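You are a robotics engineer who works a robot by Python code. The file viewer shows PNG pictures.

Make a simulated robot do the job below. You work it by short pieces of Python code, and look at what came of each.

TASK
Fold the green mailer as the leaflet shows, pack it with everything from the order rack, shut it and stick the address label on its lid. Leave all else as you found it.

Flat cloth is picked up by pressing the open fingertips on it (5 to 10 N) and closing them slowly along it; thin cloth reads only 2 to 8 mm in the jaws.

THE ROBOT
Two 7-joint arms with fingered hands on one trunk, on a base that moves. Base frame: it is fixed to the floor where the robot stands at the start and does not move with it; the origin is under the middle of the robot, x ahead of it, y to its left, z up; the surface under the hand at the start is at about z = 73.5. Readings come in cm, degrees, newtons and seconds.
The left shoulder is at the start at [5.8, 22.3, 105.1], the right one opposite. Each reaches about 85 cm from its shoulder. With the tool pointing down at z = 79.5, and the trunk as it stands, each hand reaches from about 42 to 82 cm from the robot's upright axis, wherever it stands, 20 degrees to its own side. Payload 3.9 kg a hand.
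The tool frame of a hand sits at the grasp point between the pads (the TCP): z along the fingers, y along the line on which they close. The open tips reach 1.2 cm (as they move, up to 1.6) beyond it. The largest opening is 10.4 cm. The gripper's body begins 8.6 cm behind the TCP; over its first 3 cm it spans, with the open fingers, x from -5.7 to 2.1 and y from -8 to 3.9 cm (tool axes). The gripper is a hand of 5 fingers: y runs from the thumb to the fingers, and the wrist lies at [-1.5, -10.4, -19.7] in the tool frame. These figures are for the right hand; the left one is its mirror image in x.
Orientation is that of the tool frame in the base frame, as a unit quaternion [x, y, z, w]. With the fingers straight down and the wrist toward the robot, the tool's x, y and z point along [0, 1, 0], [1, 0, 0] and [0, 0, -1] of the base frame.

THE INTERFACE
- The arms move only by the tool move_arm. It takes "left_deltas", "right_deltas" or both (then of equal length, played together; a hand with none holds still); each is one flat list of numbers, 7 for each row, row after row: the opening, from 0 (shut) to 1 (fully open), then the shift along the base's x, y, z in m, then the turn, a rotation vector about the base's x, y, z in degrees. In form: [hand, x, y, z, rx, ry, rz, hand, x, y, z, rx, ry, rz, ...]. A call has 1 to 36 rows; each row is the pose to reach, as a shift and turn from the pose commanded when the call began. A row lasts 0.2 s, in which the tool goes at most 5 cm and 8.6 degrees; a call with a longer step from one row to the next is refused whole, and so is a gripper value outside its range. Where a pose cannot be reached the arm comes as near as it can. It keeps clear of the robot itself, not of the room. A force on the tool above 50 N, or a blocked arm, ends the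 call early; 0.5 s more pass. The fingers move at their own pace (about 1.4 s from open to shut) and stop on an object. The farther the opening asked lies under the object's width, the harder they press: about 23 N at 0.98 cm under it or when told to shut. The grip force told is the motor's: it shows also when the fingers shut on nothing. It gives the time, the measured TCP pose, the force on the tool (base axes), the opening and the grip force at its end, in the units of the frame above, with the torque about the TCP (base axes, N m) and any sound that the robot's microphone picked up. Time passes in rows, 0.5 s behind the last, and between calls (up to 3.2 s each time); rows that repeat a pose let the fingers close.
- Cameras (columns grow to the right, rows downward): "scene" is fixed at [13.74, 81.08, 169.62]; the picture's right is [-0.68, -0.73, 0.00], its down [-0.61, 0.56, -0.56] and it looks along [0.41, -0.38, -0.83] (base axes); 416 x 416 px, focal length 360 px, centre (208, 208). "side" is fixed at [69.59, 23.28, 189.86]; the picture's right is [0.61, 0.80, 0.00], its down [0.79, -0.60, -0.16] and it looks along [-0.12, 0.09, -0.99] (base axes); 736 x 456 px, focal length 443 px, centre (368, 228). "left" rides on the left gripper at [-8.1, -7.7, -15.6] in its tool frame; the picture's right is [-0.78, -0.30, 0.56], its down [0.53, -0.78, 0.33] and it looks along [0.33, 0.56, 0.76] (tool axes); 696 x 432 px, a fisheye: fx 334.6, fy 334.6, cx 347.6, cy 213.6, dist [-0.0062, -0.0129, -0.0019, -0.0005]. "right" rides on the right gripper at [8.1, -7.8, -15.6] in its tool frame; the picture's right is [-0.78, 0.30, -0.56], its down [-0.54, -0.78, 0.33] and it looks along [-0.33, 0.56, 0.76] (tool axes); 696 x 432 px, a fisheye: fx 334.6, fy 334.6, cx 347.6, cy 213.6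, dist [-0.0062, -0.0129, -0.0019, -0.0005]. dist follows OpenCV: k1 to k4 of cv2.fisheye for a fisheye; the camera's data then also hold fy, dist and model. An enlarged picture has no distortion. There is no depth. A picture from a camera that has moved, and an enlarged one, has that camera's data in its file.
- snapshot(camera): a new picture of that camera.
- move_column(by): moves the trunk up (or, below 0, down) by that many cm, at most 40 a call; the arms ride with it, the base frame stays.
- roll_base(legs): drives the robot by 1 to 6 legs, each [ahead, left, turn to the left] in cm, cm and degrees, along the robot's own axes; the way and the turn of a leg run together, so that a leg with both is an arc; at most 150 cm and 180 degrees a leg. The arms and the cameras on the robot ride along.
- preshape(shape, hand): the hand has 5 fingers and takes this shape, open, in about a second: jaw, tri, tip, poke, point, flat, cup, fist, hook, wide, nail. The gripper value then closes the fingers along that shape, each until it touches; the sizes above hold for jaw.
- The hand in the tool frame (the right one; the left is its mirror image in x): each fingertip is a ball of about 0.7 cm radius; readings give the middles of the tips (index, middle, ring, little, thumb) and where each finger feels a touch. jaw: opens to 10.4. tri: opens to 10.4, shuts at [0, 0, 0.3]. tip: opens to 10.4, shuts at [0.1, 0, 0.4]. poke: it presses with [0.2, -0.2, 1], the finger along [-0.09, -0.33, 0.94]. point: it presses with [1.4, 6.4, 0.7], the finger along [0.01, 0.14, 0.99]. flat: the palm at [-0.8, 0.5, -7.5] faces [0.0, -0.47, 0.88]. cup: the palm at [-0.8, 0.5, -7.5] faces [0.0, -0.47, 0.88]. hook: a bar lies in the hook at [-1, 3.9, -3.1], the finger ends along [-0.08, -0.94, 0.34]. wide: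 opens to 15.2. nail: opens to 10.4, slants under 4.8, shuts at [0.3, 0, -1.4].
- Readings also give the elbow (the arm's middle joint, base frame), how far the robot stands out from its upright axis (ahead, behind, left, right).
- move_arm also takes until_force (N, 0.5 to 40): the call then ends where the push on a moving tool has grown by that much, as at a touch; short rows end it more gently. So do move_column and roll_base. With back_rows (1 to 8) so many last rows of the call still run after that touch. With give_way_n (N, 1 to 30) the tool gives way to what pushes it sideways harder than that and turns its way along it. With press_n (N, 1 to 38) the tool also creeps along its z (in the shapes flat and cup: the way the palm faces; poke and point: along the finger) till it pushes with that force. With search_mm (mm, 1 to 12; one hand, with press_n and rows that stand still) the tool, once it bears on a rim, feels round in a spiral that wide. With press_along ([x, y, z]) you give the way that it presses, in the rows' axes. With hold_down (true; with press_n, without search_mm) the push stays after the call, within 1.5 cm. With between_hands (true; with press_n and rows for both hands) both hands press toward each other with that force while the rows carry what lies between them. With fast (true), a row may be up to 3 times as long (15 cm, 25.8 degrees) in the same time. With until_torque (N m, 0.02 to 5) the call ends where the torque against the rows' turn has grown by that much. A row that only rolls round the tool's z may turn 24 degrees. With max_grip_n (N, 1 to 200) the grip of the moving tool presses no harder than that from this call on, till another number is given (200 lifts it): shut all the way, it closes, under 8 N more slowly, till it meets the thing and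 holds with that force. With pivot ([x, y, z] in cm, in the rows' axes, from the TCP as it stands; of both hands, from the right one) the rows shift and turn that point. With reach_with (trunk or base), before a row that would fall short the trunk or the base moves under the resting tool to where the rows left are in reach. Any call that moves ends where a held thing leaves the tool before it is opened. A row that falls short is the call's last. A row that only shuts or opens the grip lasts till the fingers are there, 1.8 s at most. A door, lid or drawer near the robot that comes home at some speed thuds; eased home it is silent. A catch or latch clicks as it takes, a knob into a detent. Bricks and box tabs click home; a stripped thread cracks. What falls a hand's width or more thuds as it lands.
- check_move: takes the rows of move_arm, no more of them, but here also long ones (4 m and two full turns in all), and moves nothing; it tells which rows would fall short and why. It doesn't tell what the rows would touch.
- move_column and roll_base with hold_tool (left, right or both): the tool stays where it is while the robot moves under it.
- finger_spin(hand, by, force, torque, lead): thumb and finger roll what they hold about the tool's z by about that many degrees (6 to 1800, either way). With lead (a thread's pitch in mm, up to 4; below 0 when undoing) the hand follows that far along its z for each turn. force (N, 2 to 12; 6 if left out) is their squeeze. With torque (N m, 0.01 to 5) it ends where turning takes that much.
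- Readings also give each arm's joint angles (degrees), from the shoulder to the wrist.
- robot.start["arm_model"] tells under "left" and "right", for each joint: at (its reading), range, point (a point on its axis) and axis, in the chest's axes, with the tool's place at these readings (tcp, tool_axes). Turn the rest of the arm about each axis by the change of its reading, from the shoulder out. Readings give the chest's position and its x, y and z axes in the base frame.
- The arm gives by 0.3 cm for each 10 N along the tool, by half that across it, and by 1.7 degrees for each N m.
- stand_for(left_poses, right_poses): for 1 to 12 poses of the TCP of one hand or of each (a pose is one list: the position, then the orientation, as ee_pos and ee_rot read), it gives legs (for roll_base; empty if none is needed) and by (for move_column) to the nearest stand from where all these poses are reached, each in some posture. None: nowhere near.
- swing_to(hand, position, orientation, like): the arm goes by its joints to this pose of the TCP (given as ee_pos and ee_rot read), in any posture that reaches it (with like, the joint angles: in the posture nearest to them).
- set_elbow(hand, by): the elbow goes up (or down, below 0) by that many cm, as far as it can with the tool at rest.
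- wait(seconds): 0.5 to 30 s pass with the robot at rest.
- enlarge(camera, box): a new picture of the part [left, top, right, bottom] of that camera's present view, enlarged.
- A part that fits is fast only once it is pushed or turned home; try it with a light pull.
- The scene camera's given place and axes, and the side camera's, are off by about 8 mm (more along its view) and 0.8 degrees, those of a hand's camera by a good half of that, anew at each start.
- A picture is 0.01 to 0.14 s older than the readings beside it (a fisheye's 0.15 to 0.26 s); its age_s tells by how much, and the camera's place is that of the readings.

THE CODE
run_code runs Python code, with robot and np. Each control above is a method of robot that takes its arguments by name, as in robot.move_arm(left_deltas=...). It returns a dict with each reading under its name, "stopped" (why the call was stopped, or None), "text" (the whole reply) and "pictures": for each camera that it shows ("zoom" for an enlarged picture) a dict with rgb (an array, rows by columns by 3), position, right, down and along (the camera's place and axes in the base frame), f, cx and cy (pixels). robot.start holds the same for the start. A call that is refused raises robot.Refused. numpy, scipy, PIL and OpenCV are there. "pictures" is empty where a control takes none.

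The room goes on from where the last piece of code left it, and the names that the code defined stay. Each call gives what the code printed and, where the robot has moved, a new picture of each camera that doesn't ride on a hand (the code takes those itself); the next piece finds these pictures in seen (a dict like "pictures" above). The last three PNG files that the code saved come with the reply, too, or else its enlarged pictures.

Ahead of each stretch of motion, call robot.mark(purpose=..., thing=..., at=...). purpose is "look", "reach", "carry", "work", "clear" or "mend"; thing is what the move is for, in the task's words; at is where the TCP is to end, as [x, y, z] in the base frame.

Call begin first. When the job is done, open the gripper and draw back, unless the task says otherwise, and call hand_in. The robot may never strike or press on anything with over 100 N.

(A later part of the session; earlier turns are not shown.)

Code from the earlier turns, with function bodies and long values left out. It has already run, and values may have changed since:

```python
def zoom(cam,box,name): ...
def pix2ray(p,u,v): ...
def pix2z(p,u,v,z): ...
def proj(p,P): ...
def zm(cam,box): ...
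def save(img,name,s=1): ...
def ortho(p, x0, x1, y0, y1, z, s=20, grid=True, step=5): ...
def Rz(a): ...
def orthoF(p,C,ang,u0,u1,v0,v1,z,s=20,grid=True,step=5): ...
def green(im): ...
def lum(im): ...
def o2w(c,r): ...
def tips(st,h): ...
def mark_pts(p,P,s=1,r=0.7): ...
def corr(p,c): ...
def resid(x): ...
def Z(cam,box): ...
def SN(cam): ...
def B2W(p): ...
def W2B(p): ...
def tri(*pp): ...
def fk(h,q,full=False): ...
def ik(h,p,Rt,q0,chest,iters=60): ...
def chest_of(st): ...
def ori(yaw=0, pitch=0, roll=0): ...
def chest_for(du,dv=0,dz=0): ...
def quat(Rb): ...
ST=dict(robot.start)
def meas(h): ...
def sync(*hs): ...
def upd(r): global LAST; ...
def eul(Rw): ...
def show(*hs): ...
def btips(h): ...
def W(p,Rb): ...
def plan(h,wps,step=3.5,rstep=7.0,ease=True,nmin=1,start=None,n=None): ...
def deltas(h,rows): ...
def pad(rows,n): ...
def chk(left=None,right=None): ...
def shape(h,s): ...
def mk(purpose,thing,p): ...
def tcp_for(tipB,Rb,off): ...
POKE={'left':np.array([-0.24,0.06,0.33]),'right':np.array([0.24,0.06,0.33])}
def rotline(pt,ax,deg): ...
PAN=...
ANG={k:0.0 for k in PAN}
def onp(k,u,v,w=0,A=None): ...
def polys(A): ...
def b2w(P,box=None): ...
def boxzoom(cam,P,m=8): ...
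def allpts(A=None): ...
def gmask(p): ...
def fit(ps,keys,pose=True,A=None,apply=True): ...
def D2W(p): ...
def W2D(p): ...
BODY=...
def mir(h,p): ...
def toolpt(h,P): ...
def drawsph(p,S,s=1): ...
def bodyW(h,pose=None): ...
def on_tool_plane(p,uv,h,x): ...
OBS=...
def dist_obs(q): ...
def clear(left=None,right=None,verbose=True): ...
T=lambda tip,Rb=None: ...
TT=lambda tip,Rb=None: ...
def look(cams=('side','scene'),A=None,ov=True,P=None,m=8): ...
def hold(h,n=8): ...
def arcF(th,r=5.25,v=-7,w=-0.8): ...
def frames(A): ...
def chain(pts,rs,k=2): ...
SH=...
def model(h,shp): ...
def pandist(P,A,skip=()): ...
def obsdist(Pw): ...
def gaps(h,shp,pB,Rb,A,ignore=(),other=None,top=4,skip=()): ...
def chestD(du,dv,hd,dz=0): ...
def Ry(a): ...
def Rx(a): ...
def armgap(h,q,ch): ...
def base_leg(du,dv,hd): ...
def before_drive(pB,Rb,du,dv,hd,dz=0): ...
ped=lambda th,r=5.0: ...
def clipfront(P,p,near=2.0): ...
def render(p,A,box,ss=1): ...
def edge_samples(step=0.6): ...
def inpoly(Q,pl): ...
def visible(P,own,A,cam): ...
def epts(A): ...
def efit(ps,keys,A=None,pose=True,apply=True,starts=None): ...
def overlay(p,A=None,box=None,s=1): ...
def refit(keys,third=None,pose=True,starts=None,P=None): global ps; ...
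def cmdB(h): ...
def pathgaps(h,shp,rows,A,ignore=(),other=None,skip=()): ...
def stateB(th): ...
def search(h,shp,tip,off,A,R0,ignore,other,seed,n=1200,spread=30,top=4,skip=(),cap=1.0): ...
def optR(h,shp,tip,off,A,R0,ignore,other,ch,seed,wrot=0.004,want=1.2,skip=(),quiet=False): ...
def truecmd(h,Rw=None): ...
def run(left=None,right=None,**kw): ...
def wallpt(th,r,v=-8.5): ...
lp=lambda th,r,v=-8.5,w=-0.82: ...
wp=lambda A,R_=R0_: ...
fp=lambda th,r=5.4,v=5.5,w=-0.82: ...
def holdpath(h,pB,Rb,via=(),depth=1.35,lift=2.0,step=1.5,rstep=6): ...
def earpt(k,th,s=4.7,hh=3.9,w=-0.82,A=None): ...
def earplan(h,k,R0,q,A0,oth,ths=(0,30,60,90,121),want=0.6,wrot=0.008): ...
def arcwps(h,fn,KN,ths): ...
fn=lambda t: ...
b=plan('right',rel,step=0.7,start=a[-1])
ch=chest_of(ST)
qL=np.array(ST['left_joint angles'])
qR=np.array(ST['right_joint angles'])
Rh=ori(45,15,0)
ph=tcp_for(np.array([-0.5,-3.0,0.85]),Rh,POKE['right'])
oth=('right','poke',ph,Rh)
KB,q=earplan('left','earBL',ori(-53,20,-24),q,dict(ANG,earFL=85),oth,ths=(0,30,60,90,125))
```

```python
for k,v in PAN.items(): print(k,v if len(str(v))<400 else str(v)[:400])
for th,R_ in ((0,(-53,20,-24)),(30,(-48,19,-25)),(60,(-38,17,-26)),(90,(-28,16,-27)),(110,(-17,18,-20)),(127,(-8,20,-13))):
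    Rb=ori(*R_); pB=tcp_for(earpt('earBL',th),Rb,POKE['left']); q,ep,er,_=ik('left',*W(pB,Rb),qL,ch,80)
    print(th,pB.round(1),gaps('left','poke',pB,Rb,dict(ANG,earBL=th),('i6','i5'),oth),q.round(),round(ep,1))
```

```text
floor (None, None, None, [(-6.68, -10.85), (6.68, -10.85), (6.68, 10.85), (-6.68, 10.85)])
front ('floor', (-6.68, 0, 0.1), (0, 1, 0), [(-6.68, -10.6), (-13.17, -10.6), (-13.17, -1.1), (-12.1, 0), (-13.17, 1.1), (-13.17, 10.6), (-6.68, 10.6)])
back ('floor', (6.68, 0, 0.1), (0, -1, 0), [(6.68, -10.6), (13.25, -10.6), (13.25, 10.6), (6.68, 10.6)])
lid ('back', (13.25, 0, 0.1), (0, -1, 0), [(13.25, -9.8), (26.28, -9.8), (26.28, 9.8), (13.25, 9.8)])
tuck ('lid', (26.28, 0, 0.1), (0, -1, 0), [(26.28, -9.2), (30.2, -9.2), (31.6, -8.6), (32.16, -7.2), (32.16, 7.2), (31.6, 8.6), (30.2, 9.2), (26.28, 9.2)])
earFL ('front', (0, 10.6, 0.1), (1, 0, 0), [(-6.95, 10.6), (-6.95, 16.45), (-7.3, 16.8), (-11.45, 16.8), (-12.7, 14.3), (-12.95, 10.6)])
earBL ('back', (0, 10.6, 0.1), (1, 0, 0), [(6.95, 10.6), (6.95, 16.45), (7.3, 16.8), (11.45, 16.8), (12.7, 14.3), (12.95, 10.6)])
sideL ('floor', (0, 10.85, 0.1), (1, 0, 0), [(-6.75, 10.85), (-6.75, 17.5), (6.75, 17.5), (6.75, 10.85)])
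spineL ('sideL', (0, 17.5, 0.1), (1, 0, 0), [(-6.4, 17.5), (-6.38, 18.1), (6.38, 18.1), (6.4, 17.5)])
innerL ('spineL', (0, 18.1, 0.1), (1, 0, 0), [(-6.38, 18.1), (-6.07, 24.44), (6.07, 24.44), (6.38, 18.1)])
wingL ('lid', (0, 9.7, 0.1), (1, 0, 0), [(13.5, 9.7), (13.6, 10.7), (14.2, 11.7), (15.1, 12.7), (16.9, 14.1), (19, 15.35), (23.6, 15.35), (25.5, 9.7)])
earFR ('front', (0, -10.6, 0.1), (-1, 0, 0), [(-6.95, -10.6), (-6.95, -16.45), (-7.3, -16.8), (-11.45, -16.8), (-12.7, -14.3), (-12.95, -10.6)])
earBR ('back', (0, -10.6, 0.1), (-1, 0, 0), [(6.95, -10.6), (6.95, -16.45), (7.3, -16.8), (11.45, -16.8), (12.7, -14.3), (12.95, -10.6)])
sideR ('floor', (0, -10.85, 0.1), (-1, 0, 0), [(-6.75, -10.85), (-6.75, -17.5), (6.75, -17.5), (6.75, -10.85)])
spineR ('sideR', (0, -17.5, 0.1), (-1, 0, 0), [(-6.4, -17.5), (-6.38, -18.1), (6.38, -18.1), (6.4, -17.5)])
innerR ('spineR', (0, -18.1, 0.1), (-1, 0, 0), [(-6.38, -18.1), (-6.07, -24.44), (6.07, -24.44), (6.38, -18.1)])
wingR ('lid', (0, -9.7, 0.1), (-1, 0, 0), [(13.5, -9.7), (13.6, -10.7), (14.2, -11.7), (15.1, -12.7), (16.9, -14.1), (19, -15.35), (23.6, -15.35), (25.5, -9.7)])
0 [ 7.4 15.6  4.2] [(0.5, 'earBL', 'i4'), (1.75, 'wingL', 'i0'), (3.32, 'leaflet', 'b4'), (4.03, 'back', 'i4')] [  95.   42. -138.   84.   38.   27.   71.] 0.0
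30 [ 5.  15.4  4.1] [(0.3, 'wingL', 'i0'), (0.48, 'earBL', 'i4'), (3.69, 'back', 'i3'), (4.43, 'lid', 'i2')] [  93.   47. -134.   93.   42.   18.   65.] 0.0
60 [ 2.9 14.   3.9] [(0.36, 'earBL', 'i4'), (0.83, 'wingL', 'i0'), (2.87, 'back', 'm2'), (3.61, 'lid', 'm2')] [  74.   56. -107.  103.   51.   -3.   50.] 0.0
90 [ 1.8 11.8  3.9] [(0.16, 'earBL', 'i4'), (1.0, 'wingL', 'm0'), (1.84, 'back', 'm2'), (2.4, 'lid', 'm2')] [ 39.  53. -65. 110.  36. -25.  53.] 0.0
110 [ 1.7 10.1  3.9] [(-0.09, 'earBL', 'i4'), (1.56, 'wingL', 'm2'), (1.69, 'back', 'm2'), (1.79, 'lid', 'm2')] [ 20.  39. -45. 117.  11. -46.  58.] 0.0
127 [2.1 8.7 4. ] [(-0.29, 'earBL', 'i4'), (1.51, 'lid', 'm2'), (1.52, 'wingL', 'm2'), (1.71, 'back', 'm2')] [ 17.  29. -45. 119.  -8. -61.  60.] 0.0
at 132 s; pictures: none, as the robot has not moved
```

```python
for tip in ([0.5,0,0.85],[0.5,2,0.85],[1.5,1,0.85]):
  for R0 in (ori(65,35,0),ori(80,35,0)):
    Rh,ph,q=optR('right','poke',np.array(tip),POKE['right'],ANG,R0,('i6','i5','i4'),None,ch,qR,want=1.0,wrot=0.012)
print({k:(type(v),len(v)) for k,v in SH.items()}); print(SH['nail']); print(SH['poke']); print(BODY); print(OBS)
```

```text
ypr [68. 25. -1.] rot 10.0 [(0.93, 'earFR', 'b2'), (0.98, 'back', 'l2'), (1.07, 'lid', 'l1')] [71, 41, -107, 97, -13, 4, 76] 0.0 (6.2, 'disp')
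  ypr [78. 28. -4.] rot 9.0 [(0.95, 'wingR', 'b1'), (0.97, 'back', 'l2'), (0.97, 'earFR', 'b2')] [71, 39, -107, 90, -10, 17, 67] 0.0 (5.5, 'disp')
  ypr [66. 27. -0.] rot 8.0 [(0.96, 'earFR', 'b2'), (1.01, 'back', 'l2'), (1.12, 'lid', 'l1')] [67, 39, -104, 97, -10, 1, 73] 0.0 (6.3, 'disp')
  ypr [78. 29. -4.] rot 7.0 [(0.95, 'earFR', 'b2'), (0.97, 'wingR', 'b0'), (1.0, 'back', 'l2')] [69, 37, -105, 89, -8, 17, 64] 0.0 (5.9, 'disp')
  ypr [ 60.  27. -10.] rot 14.0 [(0.92, 'back', 'l2'), (0.94, 'lid', 'l2'), (0.95, 'earFR', 'b2')] [63, 41, -99, 102, -13, -12, 65] 0.0 (6.3, 'disp')
  ypr [ 81.  28. -14.] rot 16.0 [(0.88, 'back', 'l2'), (0.88, 'lid', 'l2'), (0.94, 'earFR', 'b2')] [68, 39, -103, 91, -12, 15, 56] 0.0 (5.6, 'disp')
{'nail': (<class 'dict'>, 5), 'poke': (<class 'dict'>, 5)}
{'m': [(array([-0.3,  2.7, -7.5]), np.float64(1.05)), (array([-0.2 ,  2.75, -5.25]), np.float64(0.95)), (array([-0.1,  2.8, -3. ]), np.float64(0.85)), (array([-0.15,  1.4 , -3.1 ]), np.float64(0.815)), (array([-0.2,  0. , -3.2]), np.float64(0.78)), (array([-0.55, -0.25, -3.95]), np.float64(0.74)), (array([-0.9, -0.5, -4.7]), 0.7)], 'r': [(array([-2.4,  2.4, -7.8]), np.float64(1.05)), (array([-2.3 ,  2.45, -5.6 ]), np.float64(0.95)), (array([-2.2,  2.5, -3.4]), np.float64(0.85)), (array([-2.2 ,  1.2 , -3.55]), np.float64(0.815)), (array([-2.2, -0.1, -3.7]), np.float64(0.78)), (array([-2.35 , -0.365, -4.6  ]), np.float64(0.74)), (array([-2.5 , -0.63, -5.5 ]), 0.7)], 'l': [(array([-4.4,  2. , -8.2]), np.float64(1.05)), (array([-4.25,  2.05, -6.05]), np.float64(0.95)), (array([-4.1,  2.1, -3.9]), np.float64(0.85)), (array([-3.95,  0.9 , -4.1 ]), np.float64(0.815)), (array([-3.8, -0.3, -4.3]), np.float64(0.78)), (array([-3.7  , -0.565, -5.2  ]), np.float64(0.74)), (array([-3.6 , -0.83, -6.1 ]), 0.7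)], 'i': [(array([ 1.8,  2.5, -7.8]), np.float64(1.05)), (array([ 1.75,  3.85, -5.95]), np.float64(0.95)), (array([ 1.7,  5.2, -4.1]), np.float64(0.85)), (array([ 1.4,  4.7, -3. ]), np.float64(0.815)), (array([ 1.1,  4.2, -1.9]), np.float64(0.78)), (array([ 0.585,  3.45 , -1.635]), np.float64(0.74)), (array([ 0.07,  2.7 , -1.37]), 0.7)], 't': [(array([ 0.5, -3.7, -9.7]), np.float64(1.45)), (array([ 0.5 , -4.05, -7.6 ]), np.float64(1.325)), (array([ 0.5, -4.4, -5.5]), np.float64(1.2)), (array([ 0.75, -4.85, -3.85]), np.float64(1.05)), (array([ 1. , -5.3, -2.2]), np.float64(0.9)), (array([ 0.59, -4.16, -1.82]), np.float64(0.8)), (array([ 0.18, -3.02, -1.44]), 0.7)]}
{'m': [(array([-0.3,  2.7, -7.5]), np.float64(1.05)), (array([-0.2 ,  2.75, -5.25]), np.float64(0.95)), (array([-0.1,  2.8, -3. ]), np.float64(0.85)), (array([-0.15,  1.4 , -3.1 ]), np.float64(0.815)), (array([-0.2,  0. , -3.2]), np.float64(0.78)), (array([-0.55, -0.25, -3.95]), np.float64(0.74)), (array([-0.9, -0.5, -4.7]), 0.7)], 'r': [(array([-2.4,  2.4, -7.8]), np.float64(1.05)), (array([-2.3 ,  2.45, -5.6 ]), np.float64(0.95)), (array([-2.2,  2.5, -3.4]), np.float64(0.85)), (array([-2.2 ,  1.2 , -3.55]), np.float64(0.815)), (array([-2.2, -0.1, -3.7]), np.float64(0.78)), (array([-2.35 , -0.365, -4.6  ]), np.float64(0.74)), (array([-2.5 , -0.63, -5.5 ]), 0.7)], 'l': [(array([-4.4,  2. , -8.2]), np.float64(1.05)), (array([-4.25,  2.05, -6.05]), np.float64(0.95)), (array([-4.1,  2.1, -3.9]), np.float64(0.85)), (array([-3.95,  0.9 , -4.1 ]), np.float64(0.815)), (array([-3.8, -0.3, -4.3]), np.float64(0.78)), (array([-3.7  , -0.565, -5.2  ]), np.float64(0.74)), (array([-3.6 , -0.83, -6.1 ]), 0.7)], 'i': [(array([ 1.8,  2.5, -7.8]), np.float64(1.05)), (array([ 1.5 ,  2.25, -5.55]), np.float64(0.95)), (array([ 1.2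,  2. , -3.3]), np.float64(0.85)), (array([ 0.9 ,  1.45, -2.25]), np.float64(0.815)), (array([ 0.6,  0.9, -1.2]), np.float64(0.78)), (array([ 0.42 ,  0.48 , -0.435]), np.float64(0.74)), (array([0.24, 0.06, 0.33]), 0.7)], 't': [(array([ 0.5, -3.7, -9.7]), np.float64(1.45)), (array([ 0.55, -4.05, -7.45]), np.float64(1.2999999999999998)), (array([ 0.6, -4.4, -5.2]), np.float64(1.15)), (array([ 0.95, -3.35, -4.25]), np.float64(1.0)), (array([ 1.3, -2.3, -3.3]), np.float64(0.85)), (array([ 0.99 , -1.295, -3.69 ]), np.float64(0.7749999999999999)), (array([ 0.68, -0.29, -4.08]), 0.7)]}
[((-1.5, -10.4, -19.7), 5.0), ((-1.5, -7.4, -15.7), 3.7), ((-1.5, -5.5, -13.3), 3.5), ((0.3, -2.2, -11), 2.0), ((-3.4, -2.2, -11), 2.3), ((0.6, 1, -8.8), 1.7), ((-1.7, 1.2, -8.6), 1.8), ((-4, 0.8, -9), 1.7), ((8.5, -8.4, -16.5), 2.2), ((0.3, -4.3, -9), 1.6)]
{'desk': ([-17.5, -75, -3], [43, 90, 0]), 'disp': ([-11.3, -43, 0], [3.0, -30, 8.6]), 'rack': ([-17.5, 28.3, 0], [-2.8, 68, 3.5]), 'monitor': ([27, 25, 15], [36, 80, 60]), 'cards': ([26, -60, 0], [42, -27, 14])}
at 132 s; pictures: none, as the robot has not moved
```

```python
Rh=ori(62,22,0); ph=tcp_for(np.array([0,0.5,0.85]),Rh,POKE['right']); oth=('right','poke',ph,Rh)
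print(gaps('right','poke',ph,Rh,ANG,('i6','i5','i4')))
R0=cmdB('right')[1]
ra=plan('right',[((0.3,-14,6.2),ori(18,14,8)),((-1.2,-12.5,9.2),ori(32,12,2)),((-0.8,-6.5,9.0),ori(50,14,0)),((0,-1.2,5.2),ori(60,19,0)),(ph+[0,0,1.5],Rh),(ph+[0,0,0.2],Rh)],step=2.0,rstep=6)
print(len(ra),pathgaps('right','poke',ra[:-2],ANG))
KB=[(0,ori(-52,18,-26)),(30,ori(-52,20,-29)),(60,ori(-46,21,-30)),(90,ori(-34,20,-29)),(110,ori(-24,21,-24)),(127,ori(-16,22,-18))]
for th,Rb in KB:
    pB=tcp_for(earpt('earBL',th),Rb,POKE['left']); print(th,gaps('left','poke',pB,Rb,dict(ANG,earBL=th),('i6','i5'),oth))
pl=W2B(meas('left')[0]); Rl=cmdB('left')[1]
p0=tcp_for(earpt('earBL',-4),KB[0][1],POKE['left'])
la=plan('left',[(pl+[0,0,0.5],Rl),((0.7,7,2.8),ori(-80,26,0)),((1,14,4),ori(-68,22,-10)),((4,18.6,4.2),ori(-58,20,-20)),((7.6,18.6,4.2),ori(-54,19,-25)),((8.3,17,4.2),KB[0][1]),(p0,KB[0][1])],step=2.0,rstep=6)
print(len(la),pathgaps('left','poke',la[2:],ANG))
clear(la,ra); print(chk(la,ra))
```

```text
[(1.42, 'back', 'l2'), (1.47, 'earFR', 'b2'), (1.5, 'lid', 'l1'), (2.28, 'floor', 't4')]
15 [(-0.13, 'wingR', 'm0', 0), (1.05, 'earBR', 'i5', 0), (1.32, 'lid', 'l2', 12), (1.52, 'earFR', 't4', 0), (1.81, 'back', 'l2', 12)]
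0 [(0.58, 'earBL', 'i4'), (2.02, 'wingL', 'i1'), (3.02, 'leaflet', 'b4'), (4.05, 'back', 'i4')]
30 [(0.58, 'earBL', 'i4'), (0.76, 'wingL', 'i0'), (3.78, 'back', 'i3'), (4.35, 'leaflet', 'b7')]
60 [(0.46, 'earBL', 'i4'), (0.8, 'wingL', 'i0'), (2.88, 'back', 'm2'), (3.63, 'lid', 'm2')]
90 [(0.22, 'earBL', 'i4'), (1.07, 'wingL', 'm0'), (1.89, 'back', 'm2'), (2.44, 'lid', 'm2')]
110 [(0.01, 'earBL', 'i4'), (1.51, 'wingL', 'm2'), (1.64, 'back', 'm2'), (1.79, 'lid', 'm2')]
127 [(-0.17, 'earBL', 'i4'), (1.3, 'wingL', 'r2'), (1.42, 'lid', 'm2'), (1.59, 'back', 'r2')]
14 [(-0.05, 'wingL', 'l0', 2), (0.28, 'lid', 'l0', 0), (0.35, 'earBL', 'i6', 11), (0.67, 'back', 'l2', 0), (1.03, 'leaflet', 'b7', 9)]
left end q [  89.   44. -128.   82.   16.   25.   90.] elbow D [-29.  42.  37.] ikerr 0.0
right end q [ 65.  41. -99. 102.  47. -10.  16.] elbow D [-18. -44.  28.] ikerr 0.0
near: {('left', 'leaflet'): (1.0, 11, 7)} arms (19.6, 13, 5, 6)
check: every row is in reach
left fingertips at the last pose, as now bent (base frame): [[60.7, 46.1, 77.6], [60.2, 49.9, 81.3], [60.6, 51.6, 81.2], [61.0, 53.0, 81.2], [59.7, 48.4, 81.4]]
right fingertips at the last pose, as now bent (base frame): [[58.8, 29.7, 74.6], [59.7, 27.3, 79.1], [61.2, 26.5, 79.7], [62.4, 26.0, 80.2], [58.2, 27.7, 78.5]]
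every row is in reach
left fingertips at the last pose, as now bent (base frame): [[60.7, 46.1, 77.6], [60.2, 49.9, 81.3], [60.6, 51.6, 81.2], [61.0, 53.0, 81.2], [59.7, 48.4, 81.4]]
right fingertips at the last pose, as now bent (base frame): [[58.8, 29.7, 74.6], [59.7, 27.3, 79.1], [61.2, 26.5, 79.7], [62.4, 26.0, 80.2], [58.2, 27.7, 78.5]]
at 132 s; pictures: scene, side
```

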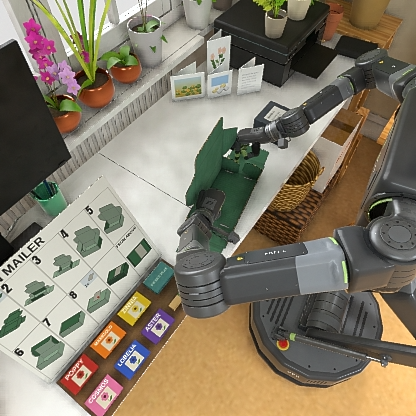

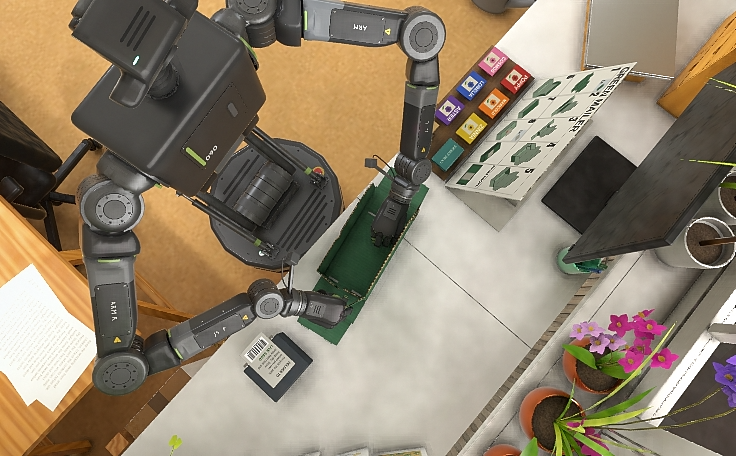

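```python
la=plan('left',[(pl+[-0.2,0,0.5],Rl),((-0.3,7,2.8),ori(-79,26,0)),((-0.2,14,4),ori(-68,22,-6)),((3.6,18.3,4.2),ori(-56,20,-16)),((7.6,18.4,4.2),ori(-50,19,-20)),((8.6,17,4.2),ori(-50,18,-23)),(p0+[0.3,0,0],KB[0][1])],step=2.0,rstep=6,n=len(ra))
print(len(la),pathgaps('left','poke',la[2:],ANG))
g=pathgaps('left','poke',la[2:],ANG)
if g[0][0]>0.3:
    mk('reach','mailer floor (hold) and back left ear',p0)
    r=run(la,ra); show()
    if not r['stopped']:
        mk('work','hold the mailer floor down',ph)
        r=run(None,plan('right',[(ph+[0,0,-1.35],Rh)],step=0.5,ease=False)); show()
        refit(['front','back','lid','earFR','earBR','wingR']); save(SN('left')['rgb'],'z3.png',1.4)
```

```text
15 [(0.64, 'earBL', 'i5', 9), (1.3, 'lid', 'l0', 0), (1.31, 'wingL', 'b7', 0), (1.58, 'floor', 'i6', 0), (1.59, 'back', 'l2', 0)]
t 135.6 stopped: None {"left joints allow a turn about the tool's z of": [90.0, -210.0], "right joints allow a turn about the tool's z of": [130.0, -280.0]}
left B [ 8.09 15.61  4.12] ypr [-51.5  18.  -25.9] F [-0.6  0.7  0.1] w 0.01 gf 0.1 q [  92   44 -132   83   24   25   84]
right B [0.16 0.23 1.46] ypr [62.5 21.9  0.2] F [0.7 0.4 0.2] w 0.0 gf 0.1 q [  67   42 -101  102   42   -9   22]
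t 137.0 stopped: None {'right_touch': [[0.5, 0.16, 0.87], None, None, None, None], "right joints allow a turn about the tool's z of": [130.0, -280.0]}
left B [ 7.92 15.6   4.33] ypr [-51.4  18.1 -25.9] F [-0.1  0.3 -0.6] w 0.01 gf 0.1 q [  92   44 -132   83   24   25   84]
right B [0.28 0.29 1.12] ypr [62.4 23.2  0.2] F [-1.4 -4.9 24.1] w 0.0 gf 0.1 q [  66   41 -101  101   42   -7   22]
efit 0.109 box in desk frame [-5.6  -1.12  0.  ] 11.0 {'front': 80, 'back': 92, 'lid': -1, 'earFR': 90, 'earBR': 87, 'wingR': 35}
at 137 s; pictures: scene, side, z1.png, z2.png, z3.png
```

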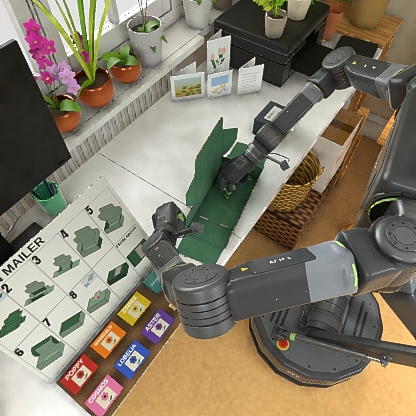

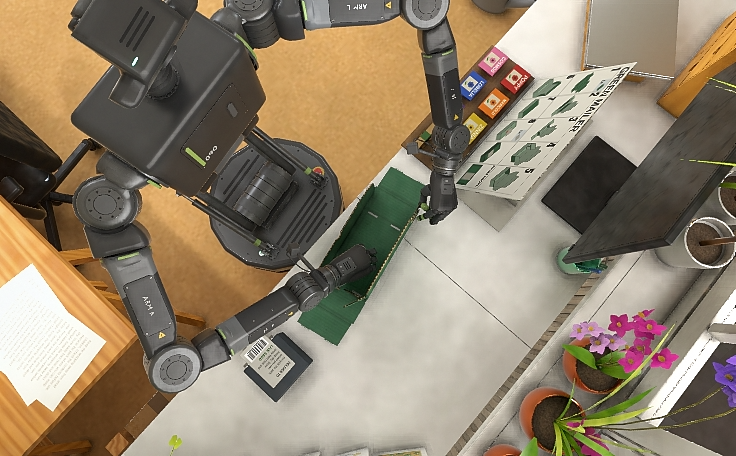

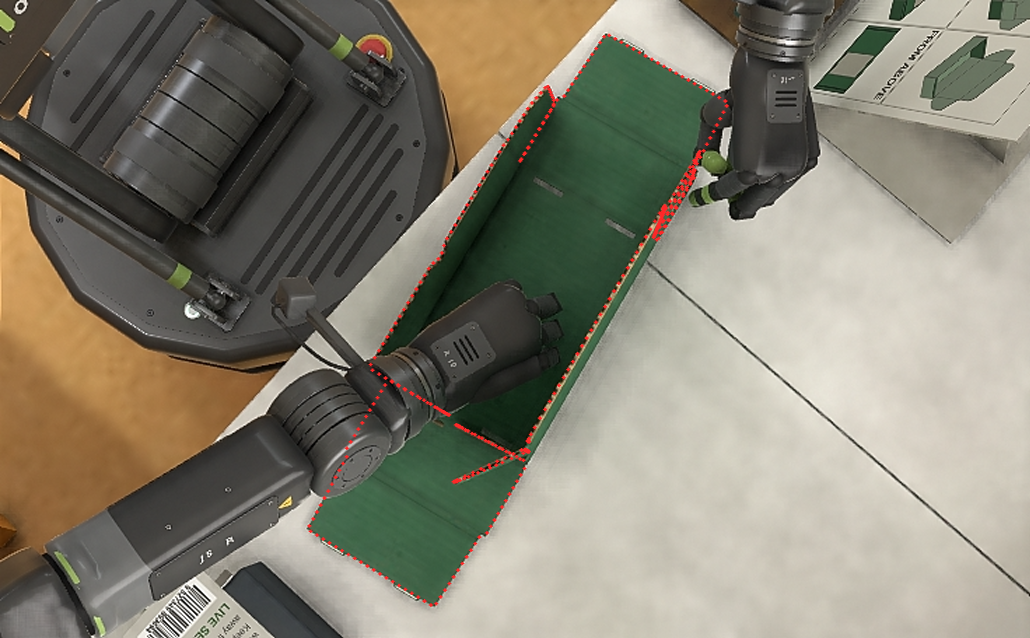

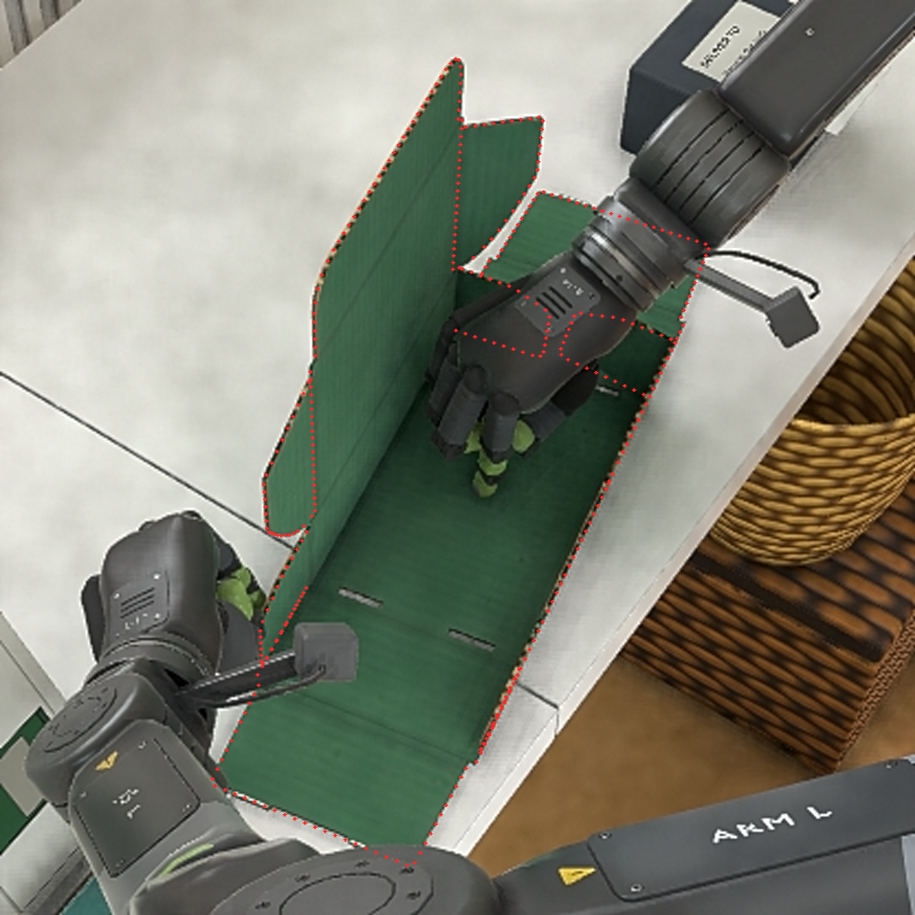

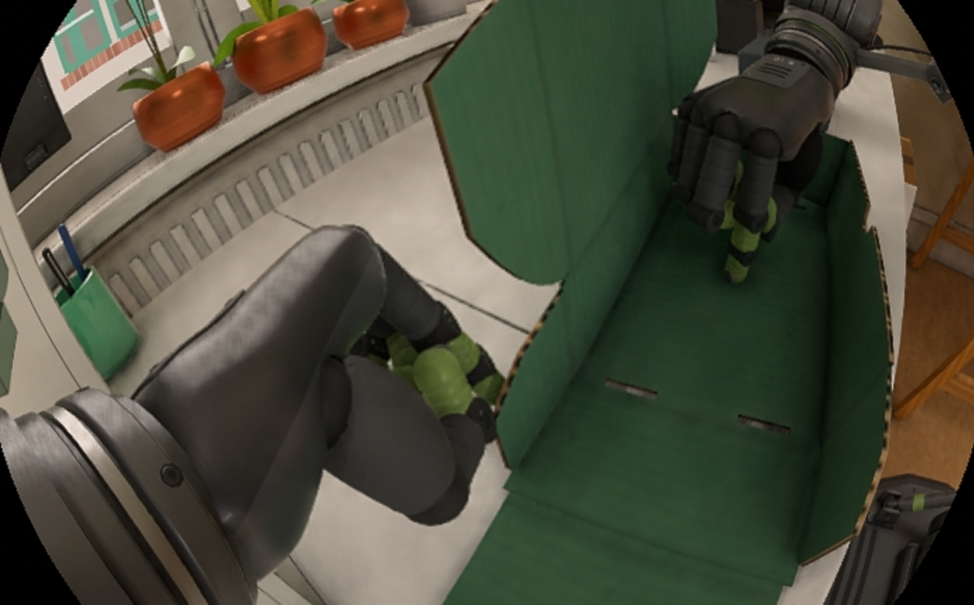

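```python
ANG.update(earFR=85,earBR=86,wingR=33)
KB=[(0,ori(-53,20,-27)),(30,ori(-54,25,-32)),(60,ori(-50,27,-33)),(90,ori(-38,25,-31)),(110,ori(-27,23,-26)),(127,ori(-17,22,-18))]
for th in (0,15,30,45,60,75,90,110,127):
    (pB,Rb),=arcwps('left',lambda t:earpt('earBL',t),KB,[th]); print(th,gaps('left','poke',pB,Rb,dict(ANG,earBL=th),('i6','i5'),oth))
a=plan('left',arcwps('left',lambda t:earpt('earBL',t),KB,list(range(0,121,15))+[128]),step=0.9,rstep=5)
KR=[(70,ori(-28,25,-18)),(128,KB[-1][1])]
b=plan('left',arcwps('left',lambda t:earpt('earBL',t),KR,[115,102,90,78]),step=0.6,rstep=4,start=a[-1])
print(len(a),len(b)); clear(a+b,None); print(chk(a,None)[:40])
```

```text
0 [(0.54, 'earBL', 'i4'), (2.05, 'wingL', 'i1'), (2.85, 'leaflet', 'b4'), (4.09, 'back', 'i4')]
15 [(0.58, 'earBL', 'i4'), (1.62, 'wingL', 'i1'), (3.22, 'leaflet', 'b7'), (4.04, 'back', 'i4')]
30 [(0.62, 'earBL', 'i4'), (1.49, 'wingL', 'i1'), (3.82, 'leaflet', 'b7'), (3.98, 'back', 'i4')]
45 [(0.6, 'earBL', 'i4'), (1.3, 'wingL', 'i0'), (3.76, 'back', 'm2'), (4.13, 'innerL', 'l4')]
60 [(0.56, 'earBL', 'i4'), (1.45, 'wingL', 'i0'), (3.21, 'back', 'm2'), (3.95, 'lid', 'm2')]
75 [(0.46, 'earBL', 'i4'), (1.4, 'wingL', 'm1'), (2.66, 'back', 'm2'), (3.34, 'lid', 'm2')]
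90 [(0.33, 'earBL', 'i4'), (1.42, 'wingL', 'm1'), (2.15, 'back', 'm2'), (2.69, 'lid', 'm2')]
110 [(0.09, 'earBL', 'i4'), (1.57, 'wingL', 'm2'), (1.73, 'back', 'm2'), (1.89, 'lid', 'm2')]
127 [(-0.16, 'earBL', 'i4'), (1.3, 'wingL', 'r2'), (1.47, 'lid', 'm2'), (1.6, 'back', 'r2')]
16 9
left end q [ 25.  51. -54. 116.   8. -29.  63.] elbow D [-44.  42.  20.] ikerr 0.0
right end q [ 63.  41. -98. 100.  47.  -9.  15.] elbow D [-18. -44.  27.] ikerr 0.0
near: {('left', 'leaflet'): (2.7, 0, 4)} arms (10.4, 15, 5, 5)
check: every row is in reach
left fingertips at the last pose, as now bent (base frame): [[58.0, 38.0, 77.4], [55.5, 40.2, 81.3], [54.8, 41.8, 81.4], [54.2, 43.1, 81.6], [56.0, 38.6, 81.3]]
every row is in reach
left fingertips at
at 137 s; pictures: scene, side
```

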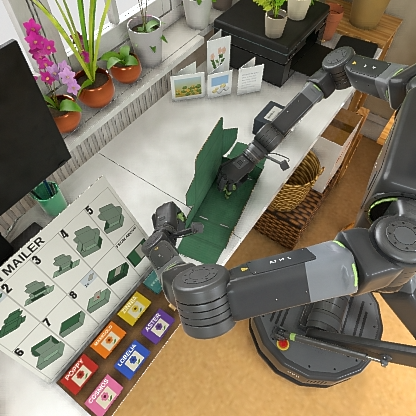

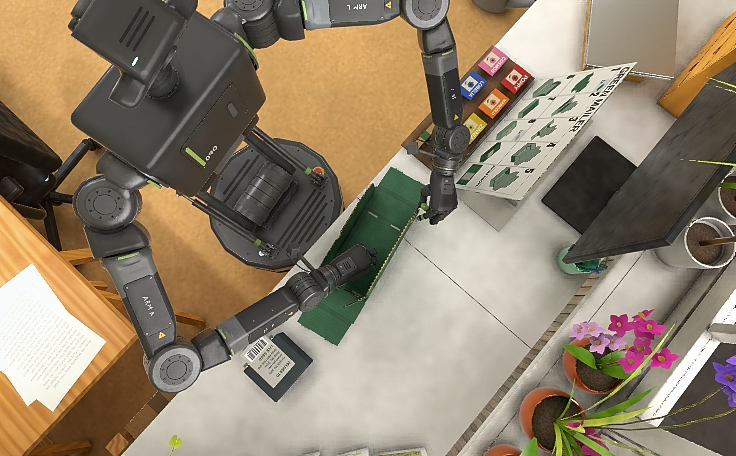

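```python
mk('work','fold the back left ear in',W2B(a[-1][0]))
r=run(a,None); show()
p_=Z('scene',[150,130,290,290]); save(p_['rgb'],'z3.png',1.0)
if not r['stopped']:
    mk('clear','back left ear',W2B(b[-1][0]))
    r=run(b,None); show()
ANG.update(earBL=86)
refit(['front','back','lid','earBL','wingL','wingR'],starts=[{},dict(earBL=76),dict(earBL=96)])
```

```text
t 141.6 stopped: None {'left_touch': [[-0.34, 1.33, 0.49], None, None, None, None], 'right_touch': [[0.55, 0.42, 1.1], None, None, None, None], "left joints allow a turn about the tool's z of": [320.0, -90.0]}
left B [2.35 8.79 4.12] ypr [-16.8  21.9 -17.8] F [-0.6  0.   1.1] w 0.01 gf 0.1 q [ 19  36 -46 118   2 -47  60]
right B [0.16 0.34 1.18] ypr [61.9 23.2  0.1] F [-3.8 -5.4 22.6] w 0.0 gf 0.0 q [  66   41 -101  101   42   -7   22]
t 144.9 stopped: None {'right_touch': [[0.39, 0.55, 1.03], None, None, None, None], "left joints allow a turn about the tool's z of": [300.0, -110.0]}
left B [ 2.16 12.7   3.98] ypr [-26.   24.5 -18.1] F [-0.7  0.1  0.1] w 0.01 gf 0.2 q [ 20  48 -47 116  12 -31  56]
right B [0.23 0.45 1.09] ypr [61.9 23.2  0.1] F [-0.8 -1.9 19.9] w 0.0 gf 0.0 q [  66   41 -101  101   42   -7   22]
efit 0.124 box in desk frame [-5.45 -0.89  0.  ] 10.9 {'front': 80, 'back': 94, 'lid': -4, 'earBL': 95, 'wingL': -3, 'wingR': 34}
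at 145 s; pictures: scene, side, z3.png, z1.png, z2.png
```

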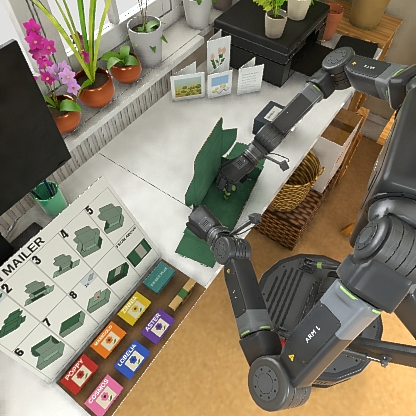

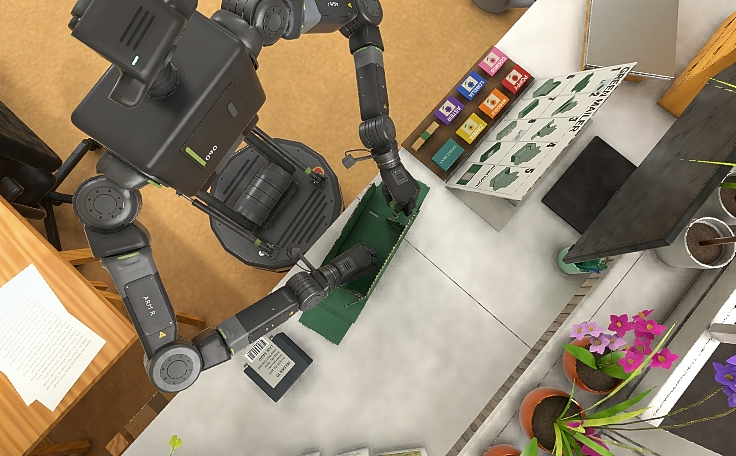

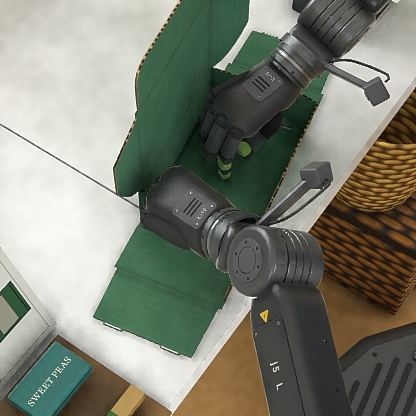

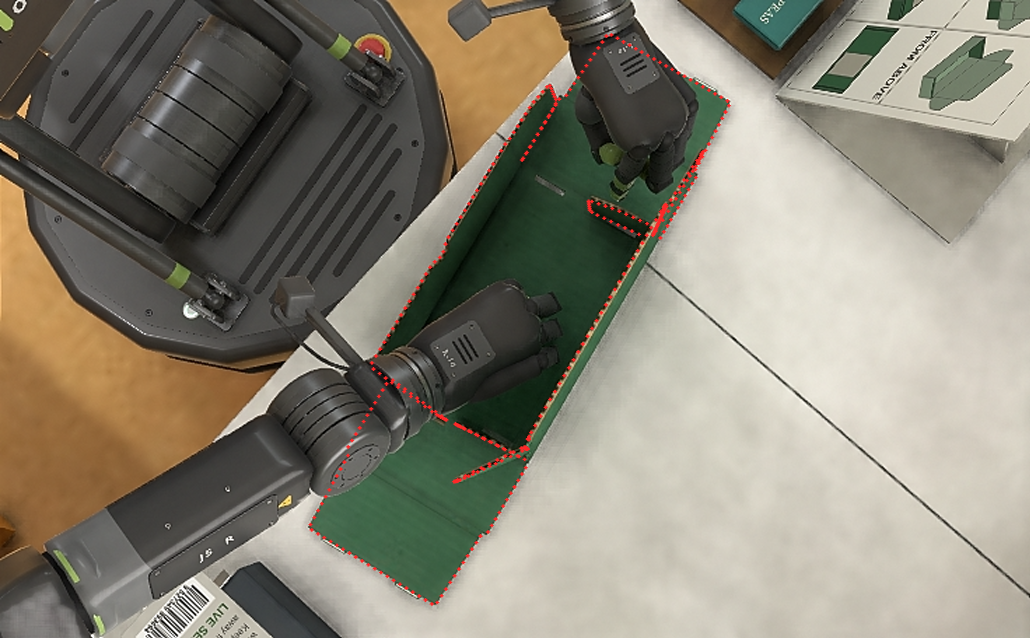

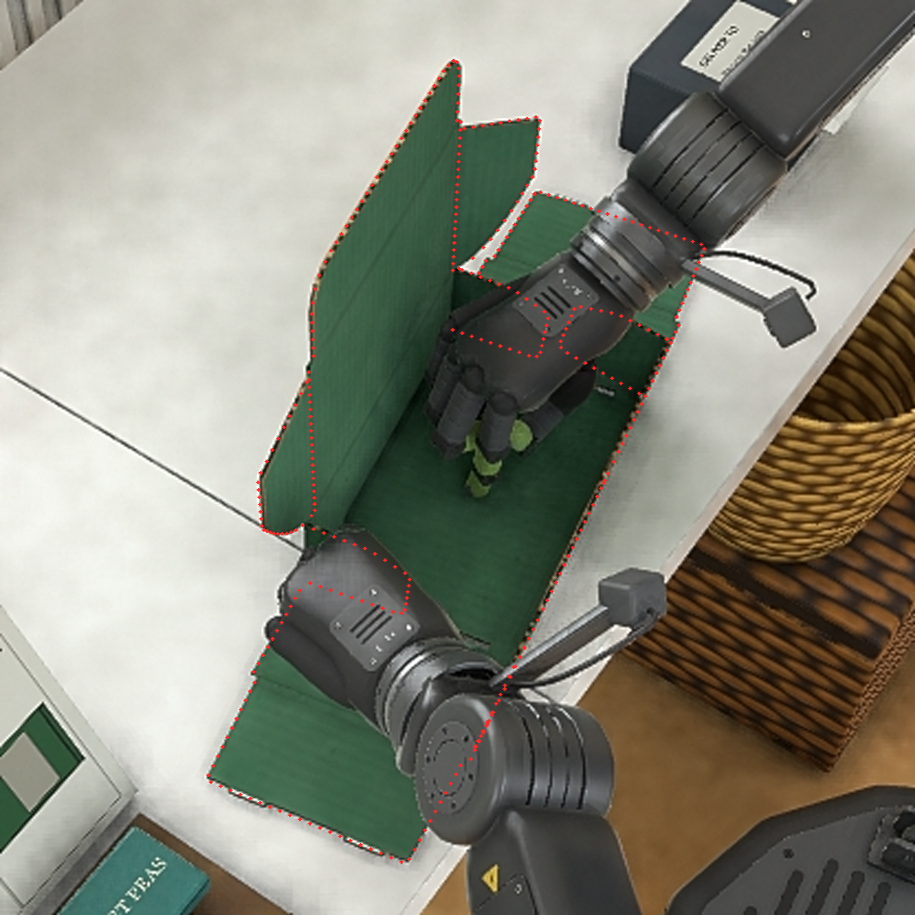

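```python
ANG.update(wingL=0,lid=-2,back=93)
oth=('right','poke',W2B(meas('right')[0]),cmdB('right')[1])
KF=[(0,ori(-36,42,8)),(45,ori(-35,44,8)),(80,ori(-36,42,3)),(105,ori(-38,36,-6)),(124,ori(-40,31,-14))]
for th in (0,30,60,90,105,124):
    (pB,Rb),=arcwps('left',lambda t:earpt('earFL',t),KF,[th]); print(th,pB.round(1),gaps('left','poke',pB,Rb,dict(ANG,earFL=th),('i6','i5'),oth))
p0=tcp_for(earpt('earFL',-5),KF[0][1],POKE['left'])
ap=plan('left',[((0.5,15.5,4.8),ori(-29,28,-12)),((-4,18.0,6.0),ori(-32,34,-4)),((-8.3,18.0,5.6),ori(-35,40,5)),((-9.3,16.6,4.6),KF[0][1]),(p0,KF[0][1])],step=2.0,rstep=6)
print(len(ap),pathgaps('left','poke',ap[:-1],ANG))
a=plan('left',arcwps('left',lambda t:earpt('earFL',t),KF,list(range(0,111,15))+[124]),step=0.9,rstep=5,start=ap[-1])
KR=[(70,ori(-42,36,-8)),(124,KF[-1][1])]
b=plan('left',arcwps('left',lambda t:earpt('earFL',t),KR,[112,100,88,76]),step=0.6,rstep=4,start=a[-1])
print(len(a),len(b)); clear(ap+a+b,None); print(chk(ap+a,None)[:40])
```

```text
0 [-8.3 15.6  4. ] [(0.31, 'earFL', 'i4'), (3.61, 'front', 'i3'), (4.64, 'desk', 'i4'), (4.84, 'sideL', 'i4')]
30 [-5.9 15.4  4.5] [(0.17, 'earFL', 'i4'), (3.24, 'front', 'i2'), (4.3, 'desk', 't4'), (4.87, 'sideL', 'i4')]
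60 [-3.9 14.   4.8] [(-0.04, 'earFL', 'i4'), (3.08, 'front', 'i2'), (4.45, 'desk', 't2'), (4.58, 'sideL', 't4')]
90 [-2.8 11.8  5. ] [(-0.13, 'earFL', 'i4'), (1.74, 'front', 't4'), (3.31, 'earBL', 'i4'), (5.01, 'sideL', 't3')]
105 [-2.7 10.5  5. ] [(-0.04, 'earFL', 'i4'), (0.98, 'front', 't4'), (2.94, 'earBL', 'i4'), (5.38, 'sideL', 't3')]
124 [-3.1  9.   4.9] [(0.02, 'earFL', 't4'), (0.44, 'front', 't3'), (3.08, 'earBL', 'r2'), (5.36, 'wingL', 'l2')]
10 [(0.42, 'earFL', 'i6', 7), (2.06, 'earBL', 'i5', 0), (2.36, 'wingL', 'm2', 0), (3.12, 'sideL', 'i6', 0), (3.32, 'desk', 'i6', 0)]
14 9
left end q [ 12.  55. -47. 120.  -4. -12.  57.] elbow D [-49.  43.  21.] ikerr 0.0
right end q [ 63.  41. -97. 100.  49.  -9.  12.] elbow D [-18. -44.  26.] ikerr 0.0
near: {} arms (11.9, 23, 5, 5)
check: every row is in reach
left fingertips at the last pose, as now bent (base frame): [[52.9, 36.4, 78.3], [50.8, 39.3, 81.9], [50.7, 41.1, 82.1], [50.6, 42.5, 82.2], [50.7, 37.7, 81.8]]
every row is in reach
left fingertips at
at 145 s; pictures: scene, side
```

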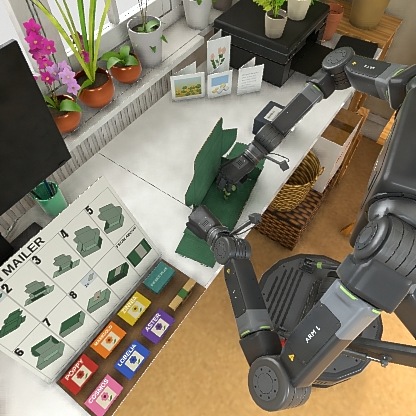

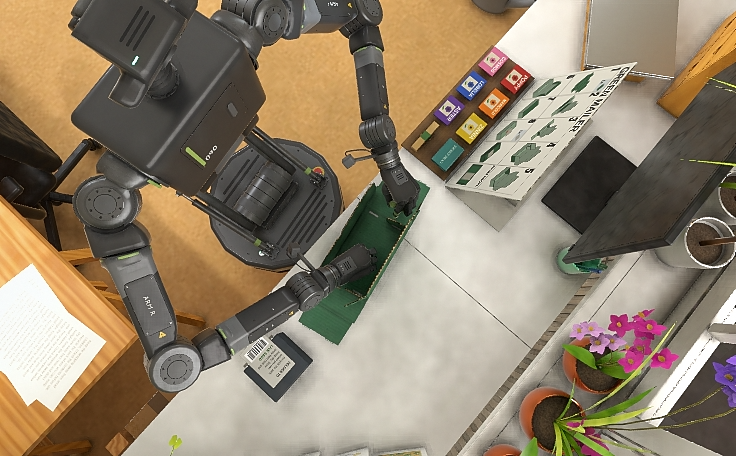

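```python
mk('reach','front left ear',p0)
r=run(ap,None)
if not r['stopped']:
    mk('work','fold the front left ear in',W2B(a[-1][0]))
    r=run(a,None); show()
    p_=Z('side',[310,160,450,300]); save(p_['rgb'],'z3.png',1.0)
if not r['stopped']:
    mk('clear','front left ear',W2B(b[-1][0]))
    r=run(b,None); show()
ANG.update(earFL=86)
refit(['front','back','lid','earBL','earFL'],starts=[{},dict(earFL=76),dict(earFL=96)])
```

```text
t 150.7 stopped: None {'left_touch': [[-0.83, 0.26, 0.52], None, None, None, None], 'right_touch': [[0.4, 0.47, 0.98], None, None, None, None], "left joints allow a turn about the tool's z of": [290.0, -120.0]}
left B [-3.03  8.97  4.9 ] ypr [-39.5  31.2 -13.9] F [-0.5  1.5 -0.1] w 0.01 gf 0.0 q [ 19  51 -53 121   4 -22  55]
right B [0.05 0.19 1.02] ypr [62.2 23.2  0.1] F [-1.3 -3.6 20.5] w 0.0 gf 0.1 q [  66   41 -101  101   42   -7   22]
t 152.9 stopped: None {'right_touch': [[0.39, 0.53, 0.95], None, None, None, None], "left joints allow a turn about the tool's z of": [270.0, -110.0]}
left B [-3.05 12.79  4.92] ypr [-41.4  35.7  -8.9] F [-0.  -0.3  0.7] w 0.01 gf 0.1 q [ 10  55 -45 120  -2 -13  54]
right B [0.05 0.11 1.05] ypr [62.2 23.1  0.1] F [-2.5 -4.4 20.3] w 0.0 gf 0.0 q [  66   41 -101  101   42   -7   22]
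efit 0.118 box in desk frame [-5.44 -0.87  0.  ] 10.9 {'front': 79, 'back': 94, 'lid': -3, 'earBL': 92, 'earFL': 86}
at 153 s; pictures: scene, side, z3.png, z1.png, z2.png
```

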